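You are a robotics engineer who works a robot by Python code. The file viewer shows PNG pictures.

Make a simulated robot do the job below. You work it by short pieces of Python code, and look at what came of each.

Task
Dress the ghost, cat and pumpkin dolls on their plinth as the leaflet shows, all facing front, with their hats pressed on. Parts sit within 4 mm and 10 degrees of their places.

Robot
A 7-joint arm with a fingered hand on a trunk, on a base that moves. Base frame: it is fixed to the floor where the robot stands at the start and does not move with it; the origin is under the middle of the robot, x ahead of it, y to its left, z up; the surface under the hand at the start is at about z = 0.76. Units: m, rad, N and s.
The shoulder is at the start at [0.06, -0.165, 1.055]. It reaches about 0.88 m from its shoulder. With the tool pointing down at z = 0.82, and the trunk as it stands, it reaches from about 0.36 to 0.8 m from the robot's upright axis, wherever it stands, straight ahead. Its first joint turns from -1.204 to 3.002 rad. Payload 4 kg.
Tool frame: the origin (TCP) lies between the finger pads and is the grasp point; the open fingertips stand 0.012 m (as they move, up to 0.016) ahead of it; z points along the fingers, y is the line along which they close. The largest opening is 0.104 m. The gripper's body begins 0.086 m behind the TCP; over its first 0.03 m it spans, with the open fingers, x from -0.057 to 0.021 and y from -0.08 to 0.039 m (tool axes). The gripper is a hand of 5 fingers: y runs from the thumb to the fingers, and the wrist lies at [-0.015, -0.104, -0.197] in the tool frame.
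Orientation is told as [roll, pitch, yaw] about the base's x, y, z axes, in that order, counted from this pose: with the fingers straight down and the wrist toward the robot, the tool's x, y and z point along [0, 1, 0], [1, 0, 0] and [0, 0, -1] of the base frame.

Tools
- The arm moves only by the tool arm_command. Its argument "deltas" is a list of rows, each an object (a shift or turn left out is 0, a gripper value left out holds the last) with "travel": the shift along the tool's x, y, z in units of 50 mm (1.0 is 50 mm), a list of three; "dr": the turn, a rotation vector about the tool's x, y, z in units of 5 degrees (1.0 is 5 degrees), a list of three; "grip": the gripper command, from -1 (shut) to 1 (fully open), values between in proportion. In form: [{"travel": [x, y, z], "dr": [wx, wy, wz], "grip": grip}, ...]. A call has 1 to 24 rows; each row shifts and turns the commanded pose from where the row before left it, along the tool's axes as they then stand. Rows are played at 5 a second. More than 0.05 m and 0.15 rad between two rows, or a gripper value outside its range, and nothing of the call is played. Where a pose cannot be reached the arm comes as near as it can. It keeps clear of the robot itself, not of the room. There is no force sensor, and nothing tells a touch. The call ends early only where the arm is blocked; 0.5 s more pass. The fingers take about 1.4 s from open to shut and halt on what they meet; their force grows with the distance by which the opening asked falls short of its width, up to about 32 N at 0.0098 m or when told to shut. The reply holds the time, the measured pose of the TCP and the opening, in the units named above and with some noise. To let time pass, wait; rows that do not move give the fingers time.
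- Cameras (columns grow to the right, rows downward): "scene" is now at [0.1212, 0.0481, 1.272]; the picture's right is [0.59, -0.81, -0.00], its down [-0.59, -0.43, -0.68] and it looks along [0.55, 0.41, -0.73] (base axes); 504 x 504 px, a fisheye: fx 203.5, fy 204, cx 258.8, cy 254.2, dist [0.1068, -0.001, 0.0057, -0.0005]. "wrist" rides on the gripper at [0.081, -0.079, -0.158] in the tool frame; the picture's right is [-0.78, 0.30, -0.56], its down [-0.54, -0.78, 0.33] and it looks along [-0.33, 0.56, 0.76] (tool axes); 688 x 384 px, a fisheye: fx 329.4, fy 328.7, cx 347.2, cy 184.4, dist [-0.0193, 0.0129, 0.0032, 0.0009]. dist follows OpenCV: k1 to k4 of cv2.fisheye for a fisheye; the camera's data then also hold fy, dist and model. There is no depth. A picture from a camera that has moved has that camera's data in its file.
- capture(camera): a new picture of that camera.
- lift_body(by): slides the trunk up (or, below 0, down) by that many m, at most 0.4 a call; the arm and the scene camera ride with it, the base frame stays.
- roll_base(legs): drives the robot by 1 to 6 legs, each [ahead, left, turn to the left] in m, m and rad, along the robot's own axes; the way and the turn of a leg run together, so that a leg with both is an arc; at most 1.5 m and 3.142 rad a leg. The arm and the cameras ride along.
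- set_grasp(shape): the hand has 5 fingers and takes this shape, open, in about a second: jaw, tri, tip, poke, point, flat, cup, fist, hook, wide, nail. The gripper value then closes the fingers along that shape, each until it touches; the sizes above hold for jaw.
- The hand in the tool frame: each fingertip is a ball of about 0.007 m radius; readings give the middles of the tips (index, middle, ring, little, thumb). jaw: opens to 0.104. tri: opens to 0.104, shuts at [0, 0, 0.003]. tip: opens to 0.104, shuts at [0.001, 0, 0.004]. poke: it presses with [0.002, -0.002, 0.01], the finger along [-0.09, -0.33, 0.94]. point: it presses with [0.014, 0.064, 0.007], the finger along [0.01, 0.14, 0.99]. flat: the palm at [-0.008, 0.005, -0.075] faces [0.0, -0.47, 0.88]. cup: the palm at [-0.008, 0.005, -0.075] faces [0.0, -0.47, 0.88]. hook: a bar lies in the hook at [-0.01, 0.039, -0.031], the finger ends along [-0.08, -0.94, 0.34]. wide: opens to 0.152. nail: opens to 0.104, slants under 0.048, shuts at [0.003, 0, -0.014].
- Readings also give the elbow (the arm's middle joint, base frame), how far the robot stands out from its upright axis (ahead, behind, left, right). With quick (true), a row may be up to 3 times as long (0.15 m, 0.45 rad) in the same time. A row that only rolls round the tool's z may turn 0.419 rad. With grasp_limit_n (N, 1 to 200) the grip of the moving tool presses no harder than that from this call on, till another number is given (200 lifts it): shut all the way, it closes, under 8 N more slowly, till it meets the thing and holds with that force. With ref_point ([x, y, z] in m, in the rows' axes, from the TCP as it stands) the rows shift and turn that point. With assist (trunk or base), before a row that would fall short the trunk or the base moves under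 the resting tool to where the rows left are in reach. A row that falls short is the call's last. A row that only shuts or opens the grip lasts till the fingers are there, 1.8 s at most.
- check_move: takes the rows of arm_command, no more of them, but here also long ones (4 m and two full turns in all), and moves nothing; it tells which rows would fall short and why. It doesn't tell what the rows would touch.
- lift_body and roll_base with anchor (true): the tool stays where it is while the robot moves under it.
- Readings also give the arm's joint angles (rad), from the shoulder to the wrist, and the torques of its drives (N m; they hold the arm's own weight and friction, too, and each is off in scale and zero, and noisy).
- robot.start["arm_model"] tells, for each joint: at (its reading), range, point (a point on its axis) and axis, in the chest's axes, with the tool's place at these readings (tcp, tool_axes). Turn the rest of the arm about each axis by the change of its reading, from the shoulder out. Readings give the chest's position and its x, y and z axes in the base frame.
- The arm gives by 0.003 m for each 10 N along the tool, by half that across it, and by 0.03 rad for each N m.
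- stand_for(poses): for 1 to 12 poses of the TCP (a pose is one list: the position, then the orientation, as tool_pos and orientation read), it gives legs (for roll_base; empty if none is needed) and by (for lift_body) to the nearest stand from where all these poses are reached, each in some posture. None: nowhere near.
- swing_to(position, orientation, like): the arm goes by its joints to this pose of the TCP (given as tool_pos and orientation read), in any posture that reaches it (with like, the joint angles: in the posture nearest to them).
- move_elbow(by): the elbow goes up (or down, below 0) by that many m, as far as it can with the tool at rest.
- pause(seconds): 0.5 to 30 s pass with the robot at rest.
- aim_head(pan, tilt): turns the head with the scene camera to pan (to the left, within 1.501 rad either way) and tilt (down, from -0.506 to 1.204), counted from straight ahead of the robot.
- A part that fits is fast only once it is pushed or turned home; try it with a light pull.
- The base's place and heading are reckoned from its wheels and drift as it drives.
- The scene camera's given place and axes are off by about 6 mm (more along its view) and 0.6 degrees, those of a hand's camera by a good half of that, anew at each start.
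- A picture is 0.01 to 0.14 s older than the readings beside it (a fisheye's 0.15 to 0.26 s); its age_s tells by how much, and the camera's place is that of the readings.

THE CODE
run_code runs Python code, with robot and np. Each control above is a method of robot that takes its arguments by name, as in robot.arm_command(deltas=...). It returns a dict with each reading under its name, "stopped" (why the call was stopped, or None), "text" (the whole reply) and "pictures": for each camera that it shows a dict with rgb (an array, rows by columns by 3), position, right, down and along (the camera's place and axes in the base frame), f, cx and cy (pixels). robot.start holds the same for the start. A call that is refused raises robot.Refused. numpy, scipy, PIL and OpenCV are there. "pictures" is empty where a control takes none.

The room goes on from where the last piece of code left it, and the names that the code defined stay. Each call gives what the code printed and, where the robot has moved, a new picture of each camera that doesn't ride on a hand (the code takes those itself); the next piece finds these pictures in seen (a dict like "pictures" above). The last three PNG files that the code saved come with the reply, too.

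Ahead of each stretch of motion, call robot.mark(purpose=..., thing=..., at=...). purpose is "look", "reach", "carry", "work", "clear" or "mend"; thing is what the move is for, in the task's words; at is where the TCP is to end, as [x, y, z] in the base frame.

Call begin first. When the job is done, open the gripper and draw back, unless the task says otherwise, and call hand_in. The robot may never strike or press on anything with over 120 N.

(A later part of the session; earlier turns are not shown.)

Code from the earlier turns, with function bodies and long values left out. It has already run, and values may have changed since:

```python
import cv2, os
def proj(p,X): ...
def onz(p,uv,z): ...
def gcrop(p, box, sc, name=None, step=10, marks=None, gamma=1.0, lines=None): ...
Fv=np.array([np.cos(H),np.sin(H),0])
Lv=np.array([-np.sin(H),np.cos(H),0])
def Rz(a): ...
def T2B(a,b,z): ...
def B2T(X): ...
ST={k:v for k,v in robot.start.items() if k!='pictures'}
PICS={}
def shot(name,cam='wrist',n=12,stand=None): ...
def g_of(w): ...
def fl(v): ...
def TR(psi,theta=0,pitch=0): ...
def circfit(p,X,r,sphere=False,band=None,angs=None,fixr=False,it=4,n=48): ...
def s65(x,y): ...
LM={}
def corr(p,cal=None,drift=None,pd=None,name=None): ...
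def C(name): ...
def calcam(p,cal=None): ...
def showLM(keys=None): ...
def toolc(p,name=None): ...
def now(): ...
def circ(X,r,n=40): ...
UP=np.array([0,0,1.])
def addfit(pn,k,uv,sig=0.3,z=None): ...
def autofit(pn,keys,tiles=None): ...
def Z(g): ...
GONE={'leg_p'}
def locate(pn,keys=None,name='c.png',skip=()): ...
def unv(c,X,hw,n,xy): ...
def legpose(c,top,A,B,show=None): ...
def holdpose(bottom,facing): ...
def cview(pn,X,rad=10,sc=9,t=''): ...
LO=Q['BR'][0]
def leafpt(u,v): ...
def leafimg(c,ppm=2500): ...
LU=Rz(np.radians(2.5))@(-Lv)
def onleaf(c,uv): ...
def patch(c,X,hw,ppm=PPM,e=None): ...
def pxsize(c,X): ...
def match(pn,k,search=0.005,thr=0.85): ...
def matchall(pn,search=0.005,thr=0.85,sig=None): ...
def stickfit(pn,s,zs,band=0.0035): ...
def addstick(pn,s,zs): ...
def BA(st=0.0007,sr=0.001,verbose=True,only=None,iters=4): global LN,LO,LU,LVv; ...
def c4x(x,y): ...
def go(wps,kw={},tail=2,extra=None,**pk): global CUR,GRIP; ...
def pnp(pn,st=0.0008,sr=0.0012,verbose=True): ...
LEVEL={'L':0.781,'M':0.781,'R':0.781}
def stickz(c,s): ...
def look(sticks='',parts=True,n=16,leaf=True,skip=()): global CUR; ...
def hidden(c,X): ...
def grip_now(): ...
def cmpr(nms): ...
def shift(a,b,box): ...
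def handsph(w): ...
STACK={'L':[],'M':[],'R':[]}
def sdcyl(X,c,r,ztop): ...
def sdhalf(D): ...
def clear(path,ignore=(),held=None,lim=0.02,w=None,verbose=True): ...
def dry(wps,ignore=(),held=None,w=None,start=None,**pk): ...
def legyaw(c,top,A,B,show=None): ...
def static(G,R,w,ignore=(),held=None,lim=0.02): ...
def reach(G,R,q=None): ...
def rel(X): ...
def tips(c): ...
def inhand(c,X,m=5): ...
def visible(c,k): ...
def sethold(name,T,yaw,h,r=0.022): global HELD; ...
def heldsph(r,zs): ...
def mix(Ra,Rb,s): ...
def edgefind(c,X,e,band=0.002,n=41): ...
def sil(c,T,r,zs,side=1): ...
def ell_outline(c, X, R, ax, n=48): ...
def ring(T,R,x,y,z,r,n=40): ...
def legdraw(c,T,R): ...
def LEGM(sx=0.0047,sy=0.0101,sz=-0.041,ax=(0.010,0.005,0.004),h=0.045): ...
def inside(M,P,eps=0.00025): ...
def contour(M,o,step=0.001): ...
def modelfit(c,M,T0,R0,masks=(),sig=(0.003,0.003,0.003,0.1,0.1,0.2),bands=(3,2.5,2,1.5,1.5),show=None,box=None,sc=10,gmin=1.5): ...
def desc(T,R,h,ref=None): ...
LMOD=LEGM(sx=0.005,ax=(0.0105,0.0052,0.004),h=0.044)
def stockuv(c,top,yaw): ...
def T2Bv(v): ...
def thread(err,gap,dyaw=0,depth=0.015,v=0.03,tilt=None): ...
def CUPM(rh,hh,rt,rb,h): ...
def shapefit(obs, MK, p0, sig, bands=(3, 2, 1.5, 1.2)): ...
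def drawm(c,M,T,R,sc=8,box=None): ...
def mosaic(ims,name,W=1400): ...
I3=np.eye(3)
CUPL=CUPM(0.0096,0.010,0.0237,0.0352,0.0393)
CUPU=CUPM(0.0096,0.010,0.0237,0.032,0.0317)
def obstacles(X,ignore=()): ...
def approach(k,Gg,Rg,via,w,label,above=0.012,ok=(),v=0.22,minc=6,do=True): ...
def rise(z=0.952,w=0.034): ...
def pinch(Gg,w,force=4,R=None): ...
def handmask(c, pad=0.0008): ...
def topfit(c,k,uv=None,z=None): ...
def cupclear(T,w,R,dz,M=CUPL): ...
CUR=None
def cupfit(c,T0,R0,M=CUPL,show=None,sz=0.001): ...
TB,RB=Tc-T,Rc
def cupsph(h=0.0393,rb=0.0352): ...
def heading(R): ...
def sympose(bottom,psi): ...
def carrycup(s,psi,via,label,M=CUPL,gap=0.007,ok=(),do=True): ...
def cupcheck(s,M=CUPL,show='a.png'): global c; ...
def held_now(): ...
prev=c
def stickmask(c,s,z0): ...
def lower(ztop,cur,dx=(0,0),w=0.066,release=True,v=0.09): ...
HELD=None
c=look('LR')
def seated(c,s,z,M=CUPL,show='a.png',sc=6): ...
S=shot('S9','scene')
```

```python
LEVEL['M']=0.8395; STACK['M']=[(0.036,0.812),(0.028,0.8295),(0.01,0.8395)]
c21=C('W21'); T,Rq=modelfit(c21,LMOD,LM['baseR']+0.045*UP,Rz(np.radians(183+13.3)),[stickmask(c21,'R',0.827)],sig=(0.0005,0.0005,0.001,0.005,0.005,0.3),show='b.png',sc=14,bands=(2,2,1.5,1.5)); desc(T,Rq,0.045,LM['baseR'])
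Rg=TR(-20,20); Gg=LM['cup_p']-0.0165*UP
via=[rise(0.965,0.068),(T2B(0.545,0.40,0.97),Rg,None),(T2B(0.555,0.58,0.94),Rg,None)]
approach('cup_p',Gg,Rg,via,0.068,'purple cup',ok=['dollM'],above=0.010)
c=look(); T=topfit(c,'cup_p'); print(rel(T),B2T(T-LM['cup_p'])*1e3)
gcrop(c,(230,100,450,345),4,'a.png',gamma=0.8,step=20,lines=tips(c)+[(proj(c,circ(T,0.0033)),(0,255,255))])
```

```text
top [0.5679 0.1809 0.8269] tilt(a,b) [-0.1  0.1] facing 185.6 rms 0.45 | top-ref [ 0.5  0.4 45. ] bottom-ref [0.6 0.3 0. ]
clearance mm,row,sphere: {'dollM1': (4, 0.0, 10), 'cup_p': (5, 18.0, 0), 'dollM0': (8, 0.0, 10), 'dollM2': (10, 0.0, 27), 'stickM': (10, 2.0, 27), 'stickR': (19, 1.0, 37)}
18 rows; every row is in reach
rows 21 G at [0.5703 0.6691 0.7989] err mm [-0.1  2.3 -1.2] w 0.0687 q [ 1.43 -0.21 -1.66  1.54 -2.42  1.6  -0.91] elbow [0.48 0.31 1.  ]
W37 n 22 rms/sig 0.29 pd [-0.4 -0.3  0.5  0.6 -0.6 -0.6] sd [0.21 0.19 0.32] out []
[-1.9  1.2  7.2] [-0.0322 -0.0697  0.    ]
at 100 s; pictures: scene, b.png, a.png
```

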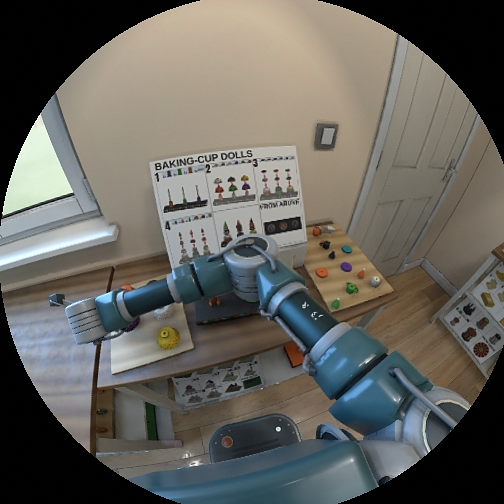

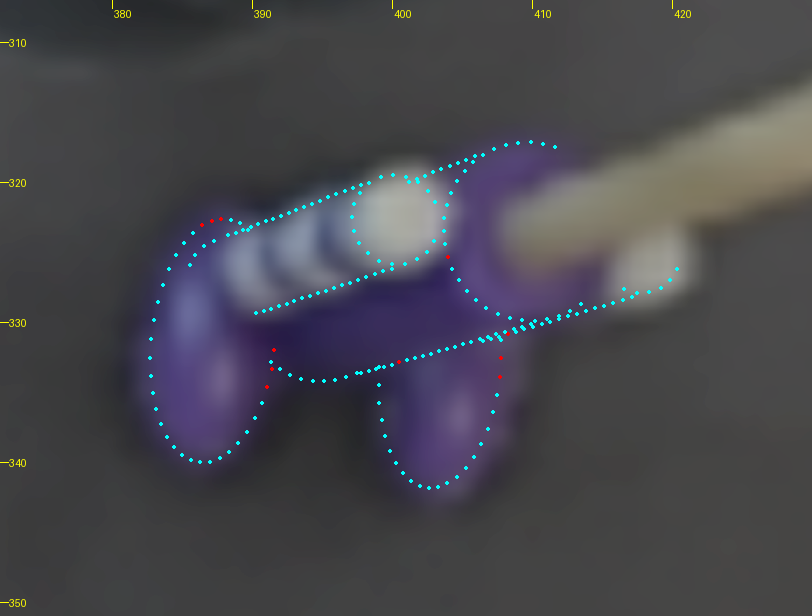

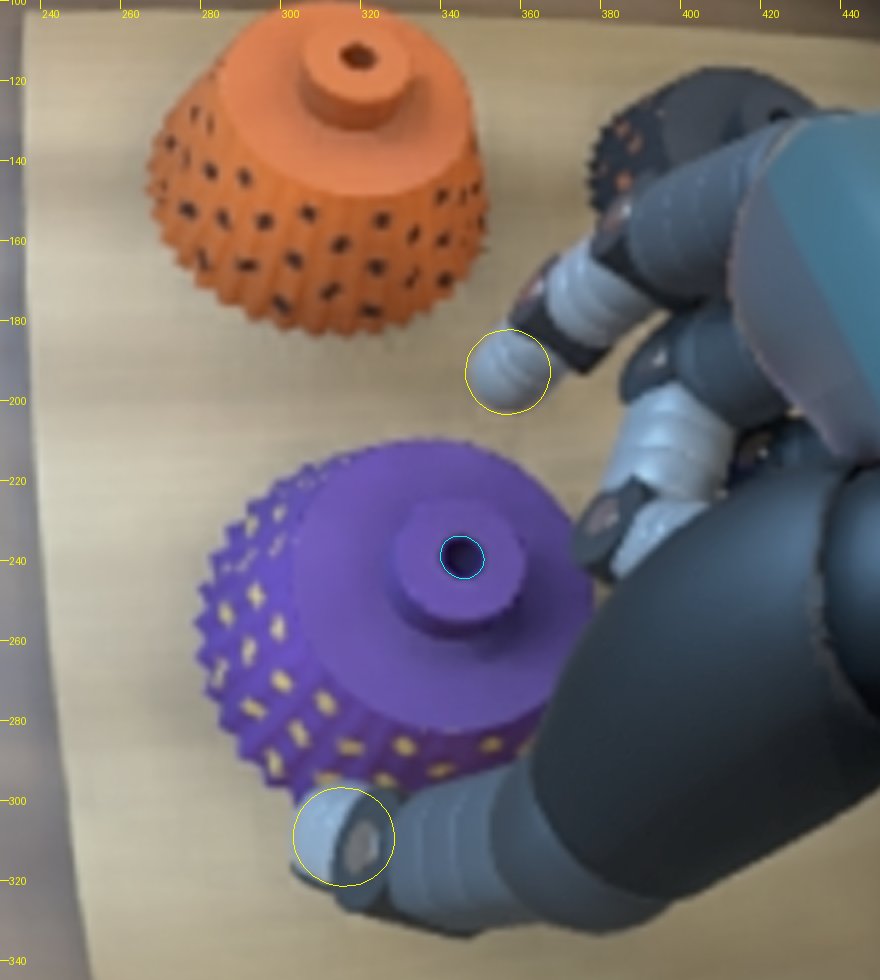

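```python
ims=[]
for pn in ['W10','W13','W21','W22']:
    cc=C(pn); ms=[stickmask(cc,'R',0.827)]+(handmask(cc,0.0012) if pn=='W10' else [])+([stickmask(cc,'M',0.80)] if pn=='W13' else [])
    T_,Rq=modelfit(cc,LMOD,LM['baseR']+0.045*UP,Rz(np.radians(183+13.3)),ms,sig=(0.0007,0.0007,0.001,0.005,0.005,0.3),show='',sc=8,bands=(2,1.5,1.5,1.2)); desc(T_,Rq,0.045,LM['baseR']); ims.append(modelfit.im)
for pn,s in [('W21','L'),('W24','L'),('W24','M')]:
    cc=C(pn); T_,Rq=modelfit(cc,LMOD,LM['base'+s]+0.045*UP,Rz(np.radians(178+13.3)),[stickmask(cc,s,0.827)]+handmask(cc,0.0012),sig=(0.0007,0.0007,0.001,0.005,0.005,0.3),show='',sc=6,bands=(2,1.5,1.5,1.2)); desc(T_,Rq,0.045,LM['base'+s]); ims.append(modelfit.im)
mosaic(ims,'a.png')
```

```text
top [0.5679 0.1807 0.8277] tilt(a,b) [ 0.1 -0. ] facing 183.7 rms 0.37 | top-ref [ 0.5  0.1 45.8] bottom-ref [0.5 0.1 0.8]
top [0.5679 0.1808 0.8267] tilt(a,b) [-0.  0.] facing 184.7 rms 0.36 | top-ref [ 0.6  0.2 44.8] bottom-ref [ 0.6  0.2 -0.2]
top [0.5678 0.181  0.827 ] tilt(a,b) [-0.1  0.1] facing 185.6 rms 0.37 | top-ref [ 0.5  0.4 45.1] bottom-ref [0.6 0.3 0.1]
top [0.5679 0.1805 0.8275] tilt(a,b) [-0.   0.3] facing 183.3 rms 0.37 | top-ref [ 0.6 -0.1 45.5] bottom-ref [ 0.6 -0.3  0.5]
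top [0.5738 0.4012 0.8273] tilt(a,b) [ 0.1 -0.1] facing 178.2 rms 0.36 | top-ref [-0.1  0.8 45.4] bottom-ref [-0.2  0.9  0.4]
top [0.5736 0.4012 0.8277] tilt(a,b) [0.  0.1] facing 178.3 rms 0.39 | top-ref [-0.2  0.7 45.8] bottom-ref [-0.3  0.6  0.8]
top [0.5711 0.2908 0.8275] tilt(a,b) [ 0.3 -0.1] facing 177.2 rms 0.40 | top-ref [ 0.5  0.3 45.6] bottom-ref [0.2 0.4 0.6]
at 100 s; pictures: a.png
```

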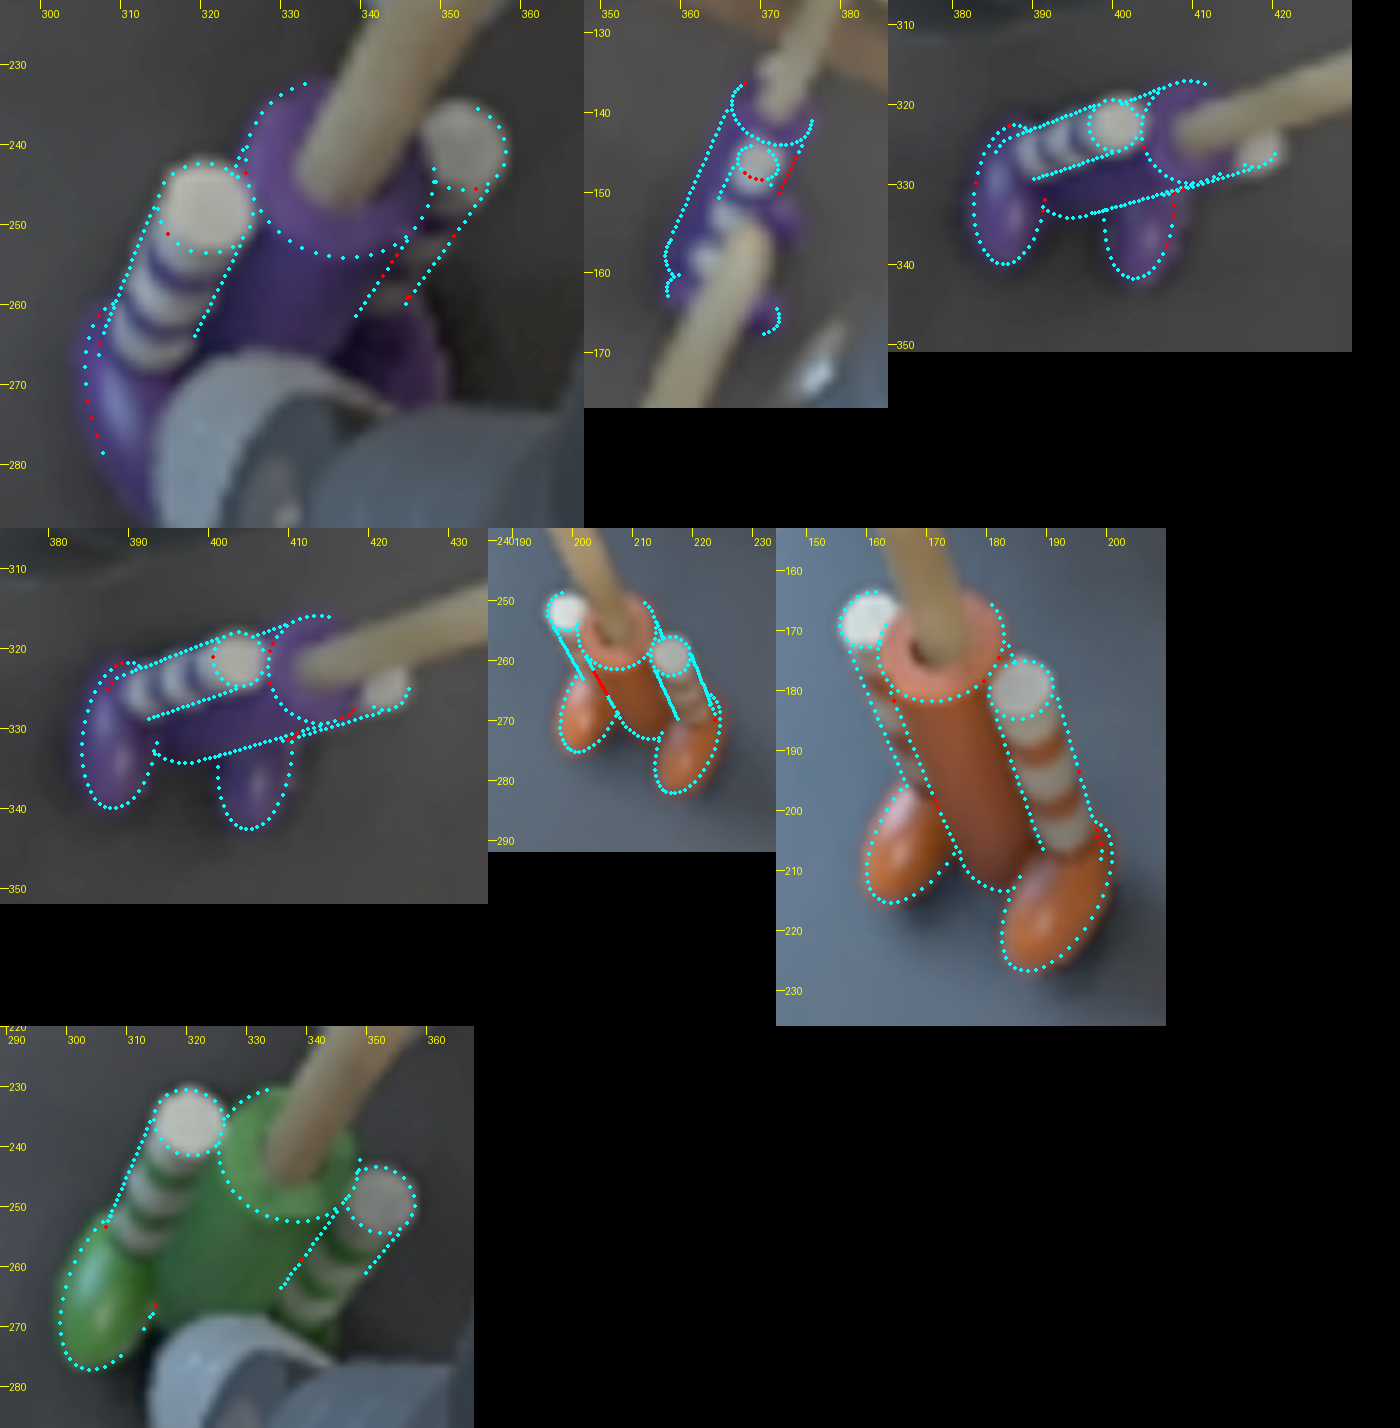

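```python
def takecup(k,M=CUPL,dz=0.0165):
    global c,TB
    T=topfit(c,k); pinch(T-dz*UP,0.064); GONE.add(k)
    c=look(); T2=circfit(c,T,0.0033)[0]; print('moved',np.round(B2T(T2-T)*1e3,1),'rel',rel(T2),ST['width'])
    Tc,Rc=cupfit(c,T2,I3,M); desc(Tc,Rc,0.012,T2); TB=Tc-T2
    assert 0.043<ST['width']<0.060 and np.abs(rel(T2)[:2]).max()<4
    sethold(k,T2,0,0.012,0.037)
def carrycup(s,psi,via,label,M=CUPL,gap=0.007,ok=(),do=True):
    G0,R=grip_now(); Gp,Rp=sympose(LM['tip'+s]+gap*UP,psi); top=(held_now()-G0)[2]; hi=0.9265+0.018-M[2][3]-top-Gp[2]
    wp=[(v,mix(R,Rp,(i+0.3)/len(via)),-1) for i,v in enumerate(via)]+[(Gp+hi*UP+0.035*Lv,Rp,-1),(Gp+hi*UP,Rp,-1),(Gp,Rp,-1)]
    o=dry(wp,held=cupsph(-M[2][3],M[2][5]),w=0.052,vend=0.2,blend=0.022)
    assert all(x[0]>=6 for kk,x in o.items() if not any(kk.startswith(i) for i in list(ok)+['table'])), 'too close'
    robot.mark(purpose='carry',thing=label,at=fl(np.r_[Gp[:2],LEVEL[s]-0.003])); go(wp,vend=0.2,blend=0.022,tail=3)
c=C(CUR); takecup('cup_p'); G,R=grip_now()
carrycup('R',-28,[G+0.075*UP,T2B(0.545,0.53,0.975),T2B(0.555,0.38,0.975)],'purple cup',ok=['stickR'])
e,Tc,Rc=cupcheck('R')
```

```text
rows 4 G at [0.5704 0.6664 0.7907] err mm [ 0.  -0.3  0.7] w 0.0508 q [ 1.42 -0.21 -1.67  1.54 -2.44  1.58 -0.9 ] elbow [0.48 0.31 1.  ]
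W38 n 19 rms/sig 0.39 pd [ 0.8 -0.8 -0.6  0.8 -0.   0.2] sd [0.27 0.25 0.33] out []
moved [-0.7  0.8  0. ] rel [ 1.4 -1.9 16.5] 0.0508
top [0.5692 0.6682 0.8076] tilt(a,b) [-0.8  1.1] facing 346.7 rms 0.51 | top-ref [-0.5  0.6  1. ] bottom-ref [ -0.4   0.4 -11. ]
held top in tool [ 0.0073 -0.0015 -0.012 ]
clearance mm,row,sphere: {'stickR': (-2, 20.0, 67), 'table': (0, 0.0, 68), 'stickM': (18, 14.7, 72)}
20 rows; every row is in reach
rows 23 G at [0.5687 0.1785 0.9268] err mm [0.4 0.1 0.4] w 0.0502 q [ 1.7   1.32 -1.51  2.34 -2.07  1.34 -1.48] elbow [ 0.25 -0.1   1.07]
W39 n 44 rms/sig 0.24 pd [ 1.2 -1.6 -0.9 -0.4  0.3 -0.4] sd [0.19 0.17 0.16] out []
top [0.5682 0.1795 0.944 ] tilt(a,b) [-0.3 -0.1] facing 346.7 rms 0.44 | top-ref [ 0.9 -1.1 20.1] bottom-ref [ 1.  -1.   8.1]
hole-tip [ 1.5 -1.7 18.5] slip [0.5 0.2 0. ] r 3.3 0.13
at 108 s; pictures: scene, a.png
```

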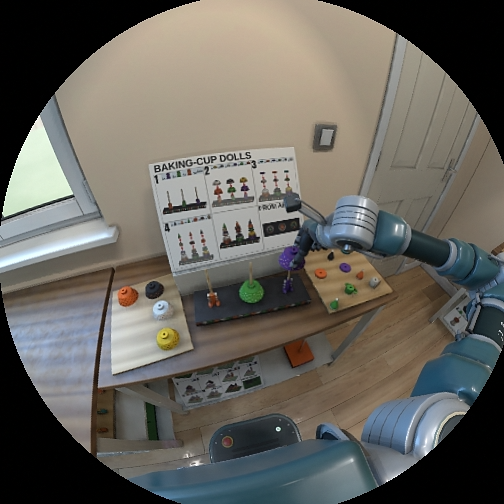

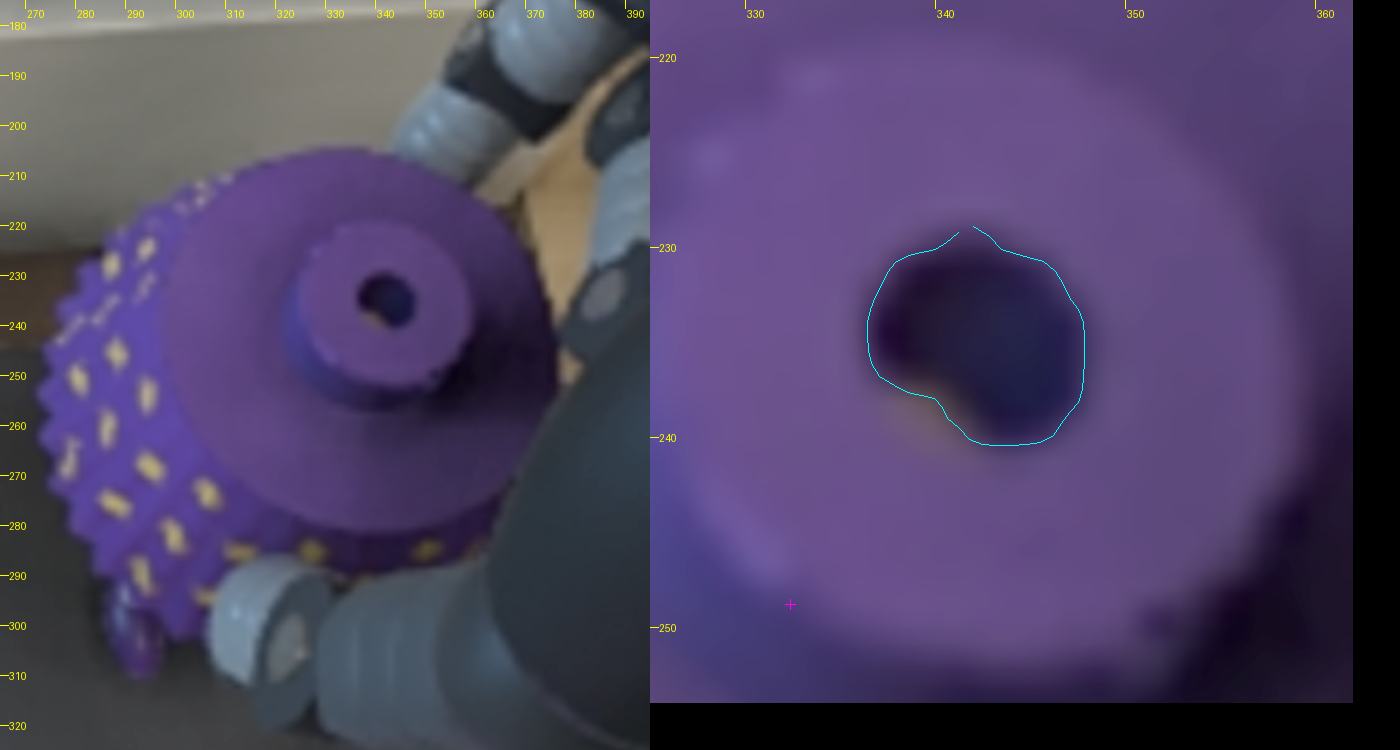

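```python
def threadcup(s,e,gain=0.85):
    global c
    thread((gain*e[0],gain*e[1]),e[2]-0.012,depth=0.018)
    prev=c; c=look('LMR'.replace(s,'')); T0=held_now(); print('hand-side hole - tip',np.round(B2T(T0-LM['tip'+s])*1e3,1))
    M=CUPL if HELD['name'] in('cup_o','cup_g','cup_p') else CUPU
    Tc,Rc=modelfit(c,M,T0+TB,I3,handmask(c,0.0012)+[stickmask(c,s,T0[2])],sig=(0.003,0.003,0.004,0.08,0.08,0.001)); desc(Tc,Rc,0.012,T0+TB)
    mosaic([gcrop(x,(265,175,395,325),5.3,gamma=0.8) for x in (prev,c)],'a.png')
    return B2T(T0-LM['tip'+s]),Tc[2]-TB[2]
e,ztop=threadcup('R',e)
```

```text
rows 8 G at [0.5677 0.1793 0.9015] err mm [-0.5  1.3  0.1] w 0.0494 q [ 1.64  1.32 -1.54  2.36 -2.14  1.3  -1.44] elbow [ 0.25 -0.1   1.06]
W40 n 36 rms/sig 0.20 pd [-0.2 -0.1  0.2 -0.6  0.4 -0.2] sd [0.19 0.16 0.16] out []
hand-side hole - tip [-1.1  0.7 -5.7]
top [0.5667 0.181  0.9187] tilt(a,b) [-0.9 -4.3] facing 346.7 rms 0.48 | top-ref [ 1.  -0.9 -0.5] bottom-ref [  1.2  -0.  -12.5]
at 109 s; pictures: scene, a.png
```

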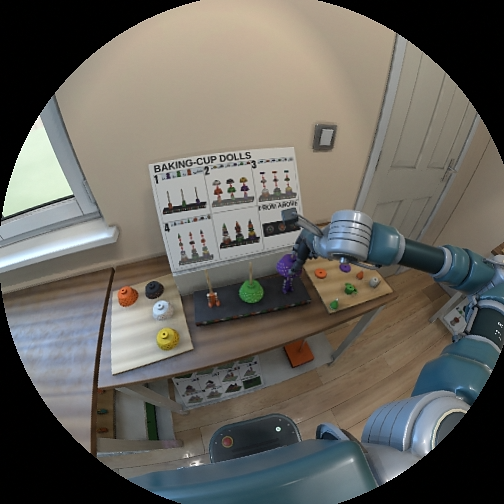

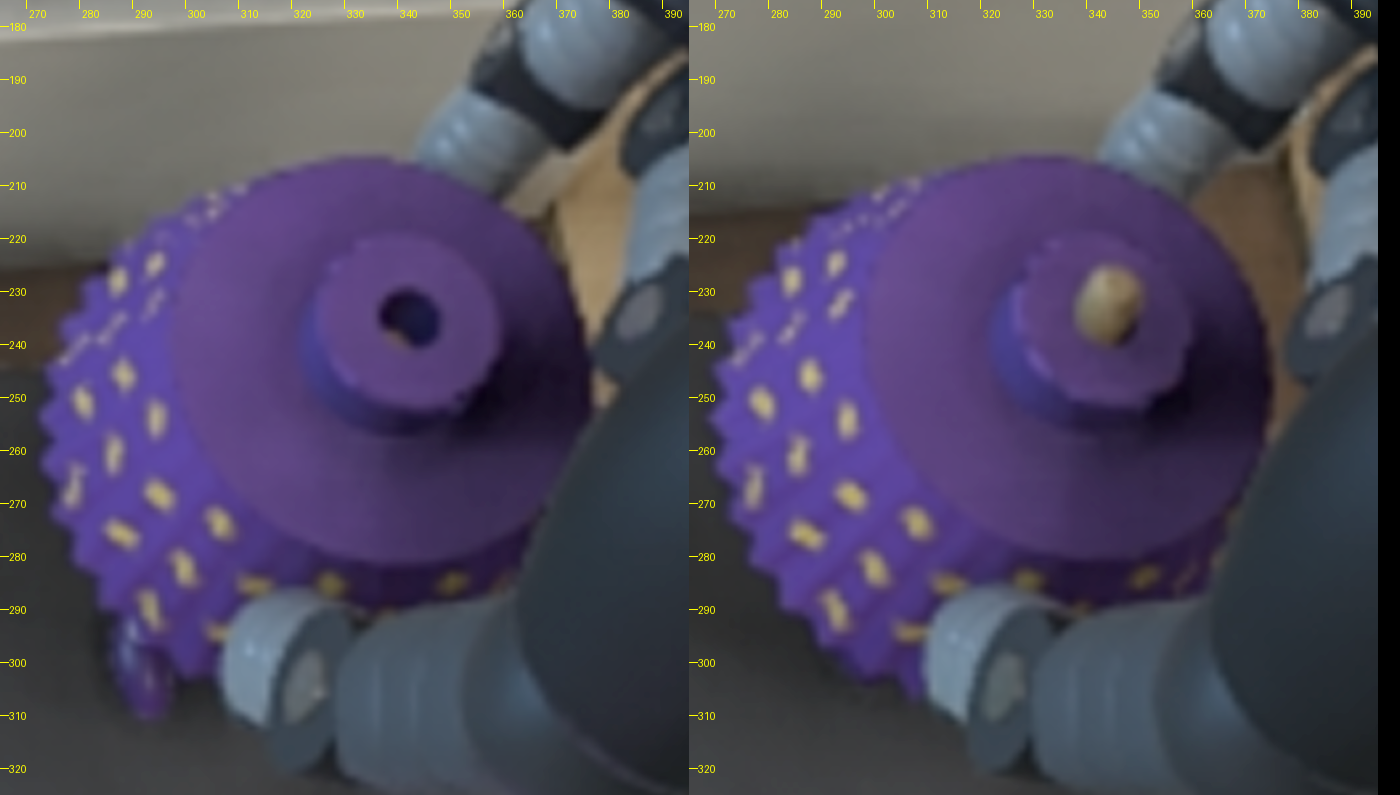

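```python
lower(0.8400,ztop,(0.0008,-0.0012))
HELD=None; c=look('LM'); seated(c,'R',0.8400)
```

```text
clearance mm,row,sphere: {'stickR': (11, 0.0, 27)}
8 rows; every row is in reach
rows 11 G at [0.5685 0.1795 0.8244] err mm [0.3 1.5 0.5] w 0.0662 q [ 1.45  1.32 -1.63  2.34 -2.41  1.17 -1.34] elbow [ 0.25 -0.1   1.04]
W41 n 13 rms/sig 0.60 pd [ 0.2 -0.6 -0.2  1.3  0.7 -0.6] sd [0.15 0.22 0.21] out []
top [0.568  0.1814 0.8397] tilt(a,b) [-1.3  0.6] facing 346.7 rms 0.48 | top-ref [ 0.7  0.9 -0.3] bottom-ref [  1.    0.7 -12.3]
at 113 s; pictures: scene, a.png
```

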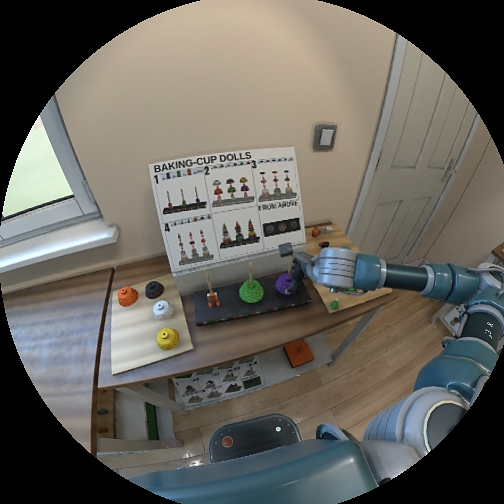

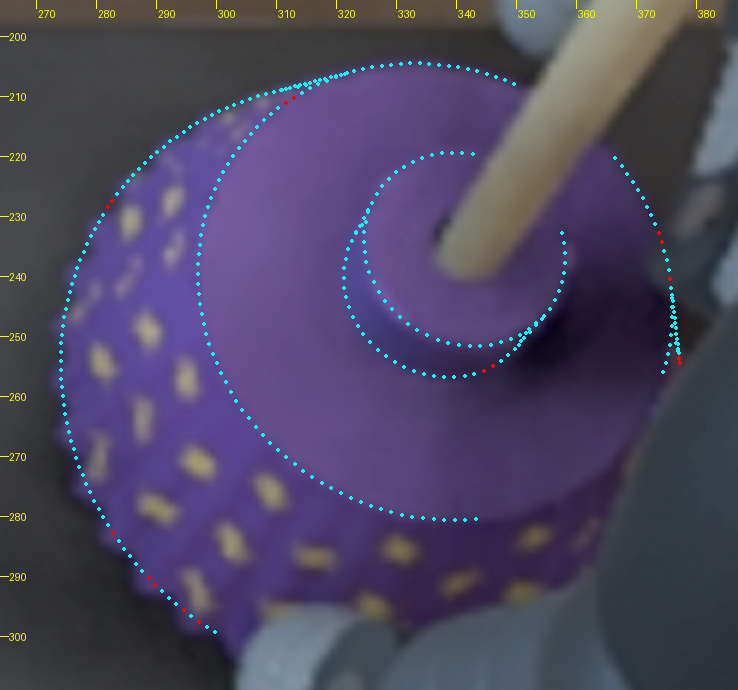

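```python
LEVEL['R']=0.8392; STACK['R']=[(0.036,0.812),(0.028,0.8295),(0.01,0.8395)]
Rg=TR(-17,20); Gg=LM['cup_o']-0.0165*UP
via=[rise(0.965,0.068),(T2B(0.55,0.32,0.975),Rg,None),(T2B(0.57,0.55,0.965),Rg,None),(T2B(0.645,0.675,0.90),Rg,None)]
approach('cup_o',Gg,Rg,via,0.068,'orange cup',ok=['dollR'],above=0.010)
c=look(); T=topfit(c,'cup_o'); print(rel(T),B2T(T-LM['cup_o'])*1e3)
gcrop(c,(230,100,450,345),4,'a.png',gamma=0.8,step=20,lines=tips(c)+[(proj(c,circ(T,0.0033)),(0,255,255))])
```

```text
clearance mm,row,sphere: {'dollR1': (4, 0.0, 11), 'dollR0': (4, 0.0, 10), 'cup_o': (5, 22.0, 0), 'dollR2': (7, 0.0, 27), 'stickR': (11, 3.0, 27)}
22 rows; every row is in reach
rows 25 G at [0.6637 0.681  0.7991] err mm [-0.7 -1.6 -1. ] w 0.0669 q [ 1.48 -0.25 -1.67  1.2  -2.35  1.32 -1.16] elbow [0.48 0.33 1.02]
W42 n 1 rms/sig 0.39 pd [ 1.   1.5  0.2  0.6 -0.4  0.3] sd [0.41 0.3  0.73] out []
[-0.  -0.8  7.3] [-0.0768 -0.0597  0.    ]
at 119 s; pictures: scene, a.png
```

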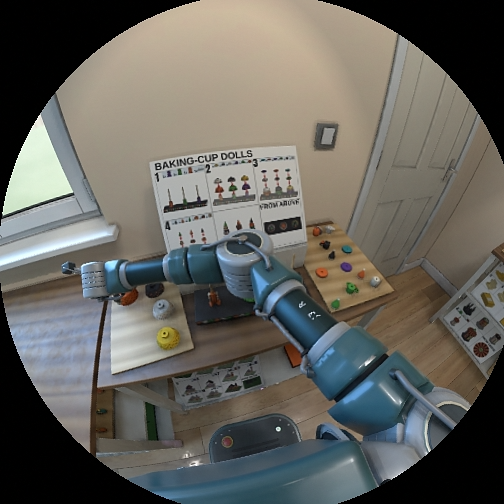

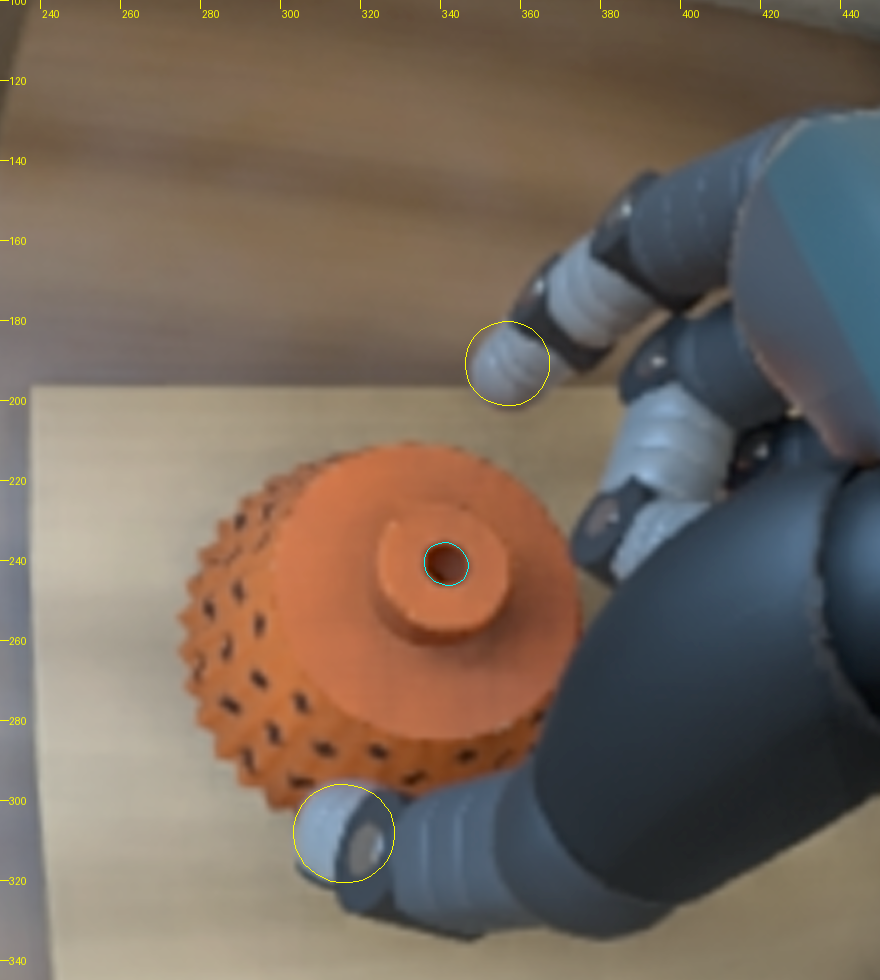

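```python
takecup('cup_o'); G,R=grip_now()
carrycup('L',-30,[G+0.06*UP,T2B(0.60,0.60,0.94)],'orange cup',ok=['stickL'])
e,Tc,Rc=cupcheck('L')
```

```text
rows 4 G at [0.6643 0.6812 0.7899] err mm [-0.1 -1.3 -0.3] w 0.0511 q [ 1.46 -0.25 -1.69  1.2  -2.36  1.31 -1.15] elbow [0.48 0.32 1.01]
W43 no features
W43 no features
moved [-0.9  0.3  0. ] rel [ 1.3 -1.2 16.8] 0.0511
top [0.6634 0.683  0.8064] tilt(a,b) [-1.1  0.5] facing 346.7 rms 0.45 | top-ref [-0.1  0.2 -0.3] bottom-ref [  0.2   0.1 -12.3]
held top in tool [ 0.0072 -0.0008 -0.0123]
clearance mm,row,sphere: {'stickL': (-2, 15.0, 67), 'table': (0, 0.0, 68), 'cup_k': (19, 0.0, 40)}
15 rows; every row is in reach
rows 18 G at [0.5735 0.4007 0.9267] err mm [-0.7  2.   0.5] w 0.0511 q [ 1.75  0.54 -1.56  2.21 -2.1   1.68 -0.88] elbow [0.45 0.06 1.11]
W44 n 35 rms/sig 0.20 pd [ 0.9 -1.6 -0.6  0.5  0.1  0.4] sd [0.21 0.18 0.2 ] out []
top [0.5726 0.4013 0.9444] tilt(a,b) [-0.4  1.1] facing 346.7 rms 0.48 | top-ref [-1.3  0.9 20.4] bottom-ref [-1.2  0.7  8.4]
hole-tip [-0.7  0.1 18.9] slip [-0.6 -0.2  0. ] r 3.27 0.14
at 126 s; pictures: scene, a.png
```

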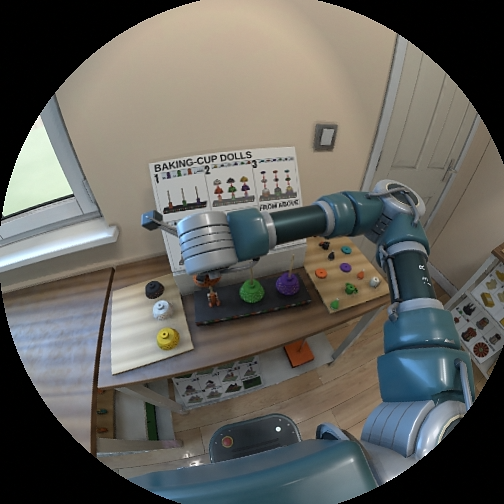

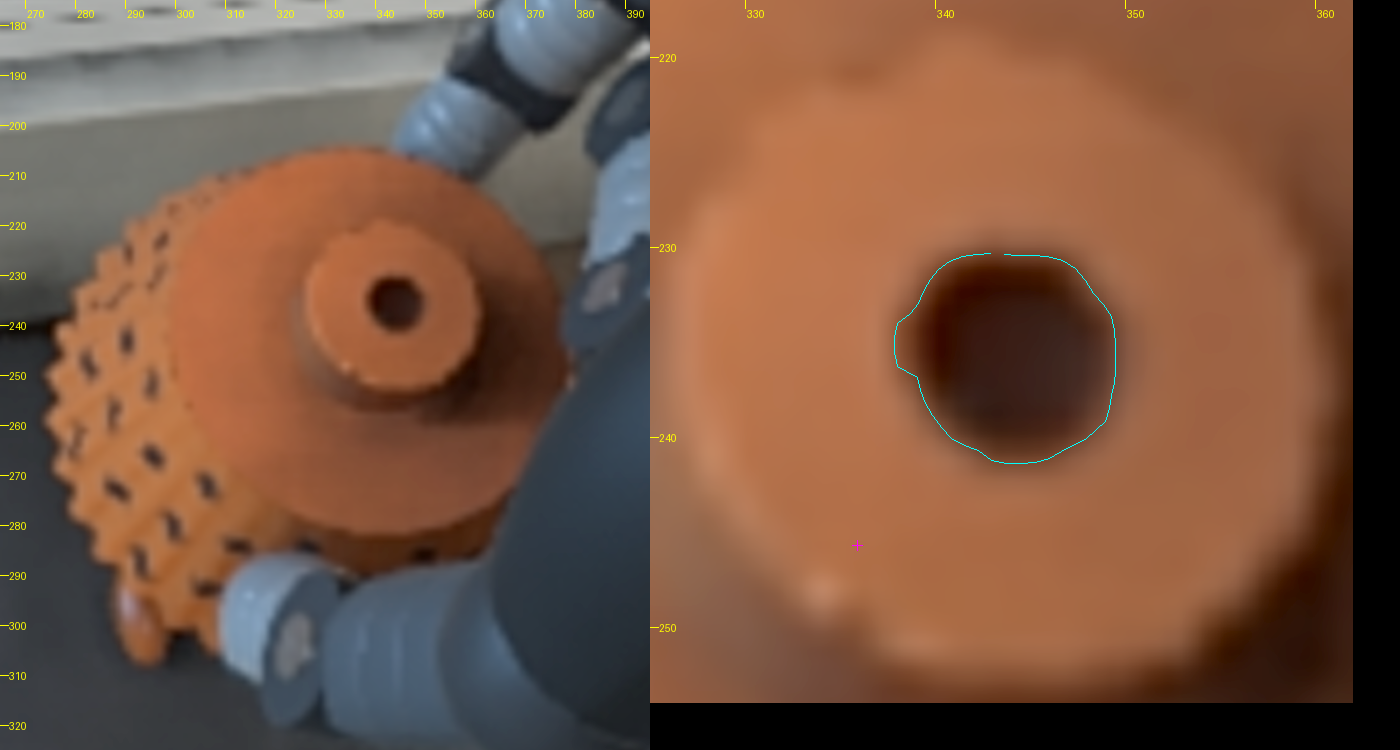

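```python
TB=np.array([-0.0005,0.0005,0.001])
def threadcup(s,e,gain=0.85):
    global c
    thread((gain*e[0],gain*e[1]),e[2]-0.012,depth=0.018)
    prev=c; c=look('LMR'.replace(s,'')); T0=held_now(); print('hand-side hole - tip',np.round(B2T(T0-LM['tip'+s])*1e3,1))
    M=CUPL if HELD['name'] in('cup_o','cup_g','cup_p') else CUPU
    Tc,Rc=modelfit(c,M,T0+TB,I3,handmask(c,0.0012)+[stickmask(c,s,T0[2])],sig=(0.003,0.003,0.004,0.08,0.08,0.001)); desc(Tc,Rc,0.012,T0+TB)
    mosaic([gcrop(x,(265,175,395,325),5.3,gamma=0.8) for x in (prev,c)],'b.png')
    good=modelfit.rms<0.6 and abs(Tc[2]-TB[2]-T0[2])<0.003 and (Rc@UP)[2]>np.cos(np.radians(6)) and np.linalg.norm((Tc-TB-LM['tip'+s])[:2])<0.002
    return B2T(T0-LM['tip'+s]),Tc[2]-TB[2],good
e,ztop,good=threadcup('L',e); print(good)
if good:
    lower(0.8400,ztop,(-0.8*e[0],-0.8*e[1])); HELD=None; c=look('MR'); seated(c,'L',0.8400)
```

```text
rows 8 G at [0.5742 0.4004 0.9009] err mm [-0.5  1.4 -0.3] w 0.0512 q [ 1.71  0.53 -1.61  2.22 -2.17  1.66 -0.85] elbow [0.45 0.06 1.1 ]
W45 n 33 rms/sig 0.25 pd [ 0.1 -0.4 -0.3  0.2 -0.1  0. ] sd [0.21 0.17 0.19] out []
hand-side hole - tip [-0.1  1.2 -6.6]
top [0.573  0.4018 0.9189] tilt(a,b) [-1.2 -0.6] facing 346.7 rms 0.47 | top-ref [-0.4 -0.5  0.6] bottom-ref [ -0.2  -0.4 -11.4]
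True
clearance mm,row,sphere: {'stickL': (10, 0.0, 27)}
8 rows; every row is in reach
rows 11 G at [0.5733 0.3981 0.8213] err mm [-1.  -1.  -1.3] w 0.0664 q [ 1.57  0.53 -1.74  2.22 -2.38  1.6  -0.78] elbow [0.45 0.06 1.05]
W46 n 17 rms/sig 0.23 pd [-0.1  0.   0.4 -1.4 -0.2  0.2] sd [0.18 0.15 0.18] out []
top [0.5741 0.4016 0.8407] tilt(a,b) [-1.   0.7] facing 346.7 rms 0.48 | top-ref [0.2 1.1 0.7] bottom-ref [  0.4   1.  -11.3]
at 131 s; pictures: scene, b.png, a.png
```

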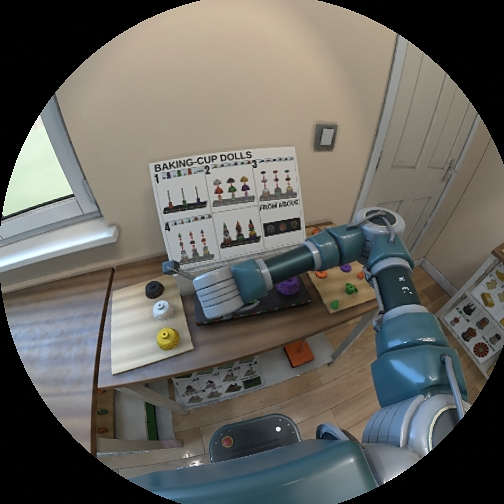

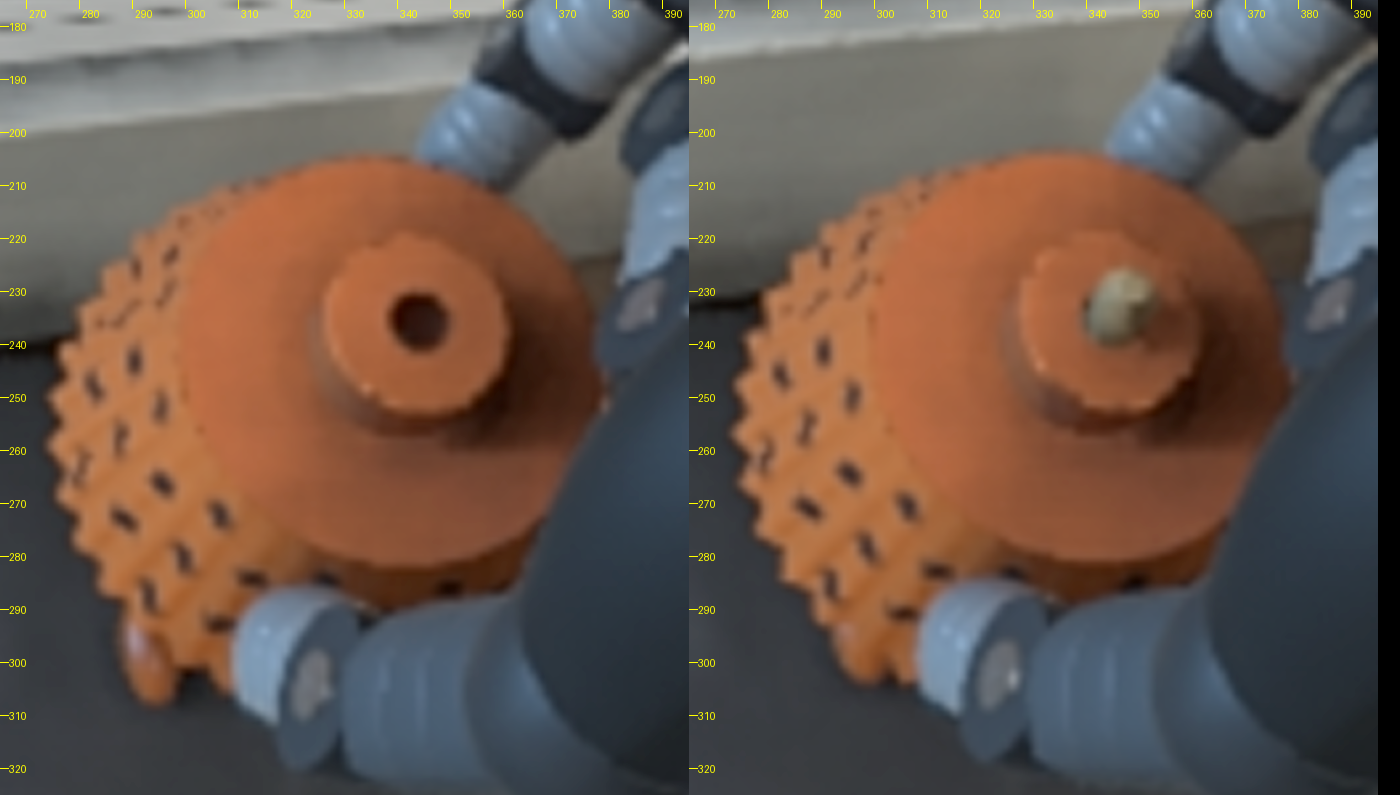

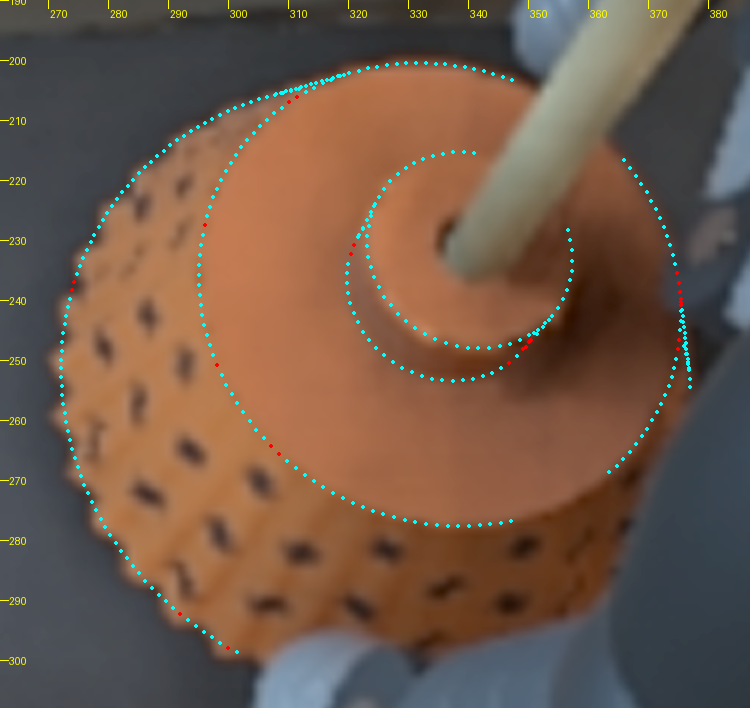

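```python
LEVEL['L']=0.8395; STACK['L']=[(0.036,0.812),(0.028,0.8295),(0.01,0.8395)]
print('box left edge u',[np.round((onz(C('W25'),uv,0.768)-LO)@LU,4) for uv in [(200+900/4,60+28/4),(200+1000/4,60+250/4)]])
for k,cands in [('cup_w',[(-50,20),(-40,18),(-30,16)]),('cup_y',[(-35,20),(-25,20)]),('cup_k',[(p_,t_) for p_ in(-70,-60,-50,-30,-10,10,30) for t_ in (16,8,0)])]:
    for ps,th in cands:
        G=LM[k]-0.0155*UP; R=TR(ps,th); print(k,ps,th,static(G,R,0.066,[k,'table','cup_w' if k=='cup_k' else k],lim=0.025),*reach(G,R))
```

```text
box left edge u [np.float64(-0.4183), np.float64(-0.4116)]
cup_w -50 20 {'box': (10, 0.0, 2), 'leaflet': (16, 0.0, 2)} [ 1.66 -0.15 -1.92  1.63 -2.07  1.65 -0.33] 0.0
cup_w -40 18 {'box': (8, 0.0, 5), 'leaflet': (13, 0.0, 4)} [ 1.66 -0.09 -1.92  1.68 -2.13  1.58 -0.49] 0.0
cup_w -30 16 {'box': (9, 0.0, 5), 'leaflet': (13, 0.0, 5)} [ 1.66 -0.04 -1.9   1.73 -2.19  1.51 -0.66] 0.0
cup_y -35 20 {} [ 1.71 -0.1  -1.95  2.02 -2.15  1.66 -0.24] 0.0
cup_y -25 20 {'cup_w': (25, 0.0, 0)} [ 1.68 -0.02 -1.94  2.08 -2.27  1.6  -0.4 ] 0.0
cup_k -70 16 {'box': (20, 0.0, 39), 'leaflet': (21, 0.0, 40)} [ 1.44 -0.34 -1.7   0.95 -2.19  1.83 -0.55] 0.021
cup_k -70 8 {'box': (21, 0.0, 40), 'leaflet': (21, 0.0, 40)} [ 1.48 -0.34 -1.72  0.87 -2.05  1.84 -0.64] 0.038
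cup_k -70 0 {'box': (23, 0.0, 40), 'leaflet': (23, 0.0, 40)} [ 1.48 -0.34 -1.7   0.79 -1.99  1.85 -0.74] 0.054
cup_k -60 16 {'box': (10, 0.0, 37), 'leaflet': (11, 0.0, 38)} [ 1.56 -0.34 -1.87  1.03 -2.04  1.65 -0.61] 0.0
cup_k -60 8 {'box': (14, 0.0, 38), 'leaflet': (14, 0.0, 38)} [ 1.46 -0.34 -1.7   0.91 -2.15  1.79 -0.8 ] 0.018
cup_k -60 0 {'box': (18, 0.0, 40), 'leaflet': (18, 0.0, 40)} [ 1.5  -0.34 -1.75  0.86 -2.    1.8  -0.88] 0.037
cup_k -50 16 {'box': (2, 0.0, 37), 'leaflet': (2, 0.0, 37)} [ 1.59 -0.27 -1.88  1.16 -2.07  1.56 -0.69] 0.0
cup_k -50 8 {'leaflet': (8, 0.0, 37), 'box': (8, 0.0, 38)} [ 1.58 -0.34 -1.86  0.99 -2.    1.62 -0.87] 0.0
cup_k -50 0 {'box': (14, 0.0, 40), 'leaflet': (14, 0.0, 40)} [ 1.47 -0.34 -1.69  0.88 -2.14  1.77 -1.04] 0.024
cup_k -30 16 {'box': (-8, 0.0, 37), 'leaflet': (-8, 0.0, 37)} [ 1.6  -0.13 -1.87  1.34 -2.19  1.38 -0.91] 0.0
cup_k -30 8 {'leaflet': (0, 0.0, 37), 'box': (1, 0.0, 37)} [ 1.61 -0.21 -1.87  1.21 -2.08  1.44 -1.06] 0.0
cup_k -30 0 {'box': (10, 0.0, 40), 'leaflet': (10, 0.0, 40)} [ 1.6  -0.3  -1.88  1.05 -2.    1.51 -1.21] 0.0
cup_k -10 16 {'box': (-10, 0.0, 37), 'leaflet': (-10, 0.0, 37)} [ 1.57 -0.   -1.82  1.44 -2.26  1.17 -1.21] 0.0
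cup_k -10 8 {'leaflet': (0, 0.0, 37), 'box': (1, 0.0, 37)} [ 1.6  -0.09 -1.85  1.35 -2.16  1.25 -1.31] 0.0
cup_k -10 0 {'leaflet': (11, 0.0, 37), 'box': (12, 0.0, 38)} [ 1.62 -0.18 -1.87  1.23 -2.08  1.33 -1.43] 0.0
cup_k 10 16 {'leaflet': (-17, 0.0, 55), 'box': (-4, 0.0, 54)} [ 1.54  0.1  -1.78  1.45 -2.2   0.93 -1.61] 0.0
cup_k 10 8 {'leaflet': (-3, 0.0, 55), 'box': (8, 0.0, 53)} [ 1.58  0.02 -1.82  1.4  -2.16  1.03 -1.65] 0.0
cup_k 10 0 {'leaflet': (13, 0.0, 55), 'box': (19, 0.0, 43)} [ 1.62 -0.07 -1.86  1.34 -2.12  1.13 -1.71] 0.0
cup_k 30 16 {'leaflet': (-25, 0.0, 56), 'box': (-2, 0.0, 54)} [ 1.55  0.13 -1.8   1.37 -1.89  0.7  -2.16] 0.0
cup_k 30 8 {'leaflet': (-14, 0.0, 56), 'box': (12, 0.0, 54)} [ 1.58  0.08 -1.82  1.37 -1.98  0.81 -2.11] 0.0
cup_k 30 0 {'leaflet': (4, 0.0, 56), 'box': (22, 0.0, 44)} [ 1.61  0.02 -1.85  1.37 -2.05  0.91 -2.08] 0.0
at 131 s; pictures: none, as the robot has not moved
```

```python
Rg=TR(-50,20); Gg=LM['cup_w']-0.0155*UP
via=[rise(0.955,0.068),(T2B(0.57,0.50,0.955),Rg,g_of(0.066))]
approach('cup_w',Gg,Rg,via,0.066,'white cup',ok=['dollL'],above=0.010)
c=look(); T=topfit(c,'cup_w'); print(rel(T),B2T(T-LM['cup_w'])*1e3)
gcrop(c,(230,100,450,345),4,'a.png',gamma=0.9,step=20,lines=tips(c)+[(proj(c,circ(T,0.0033)),(0,255,255))])
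```

```text
clearance mm,row,sphere: {'dollL0': (3, 0.0, 10), 'cup_w': (4, 14.0, 0), 'dollL1': (5, 0.0, 11), 'dollL2': (7, 0.0, 27), 'box': (10, 11.0, 2), 'stickL': (12, 3.0, 27), 'leaflet': (16, 14.0, 2), 'dollM1': (19, 0.0, 40), 'table': (19, 14.0, 10)}
14 rows; every row is in reach
rows 17 G at [0.5886 0.5585 0.795 ] err mm [0.1 0.4 1.4] w 0.0659 q [ 1.47 -0.1  -1.71  1.64 -2.28  1.86 -0.47] elbow [0.49 0.27 1.02]
W47 n 5 rms/sig 0.65 pd [ 0.5 -0.4 -1.   0.5  0.6  0.6] sd [0.24 0.22 0.28] out []
[-0.4 -0.3  5.2] [-0.0603  0.0121  0.    ]
at 135 s; pictures: scene, a.png
```

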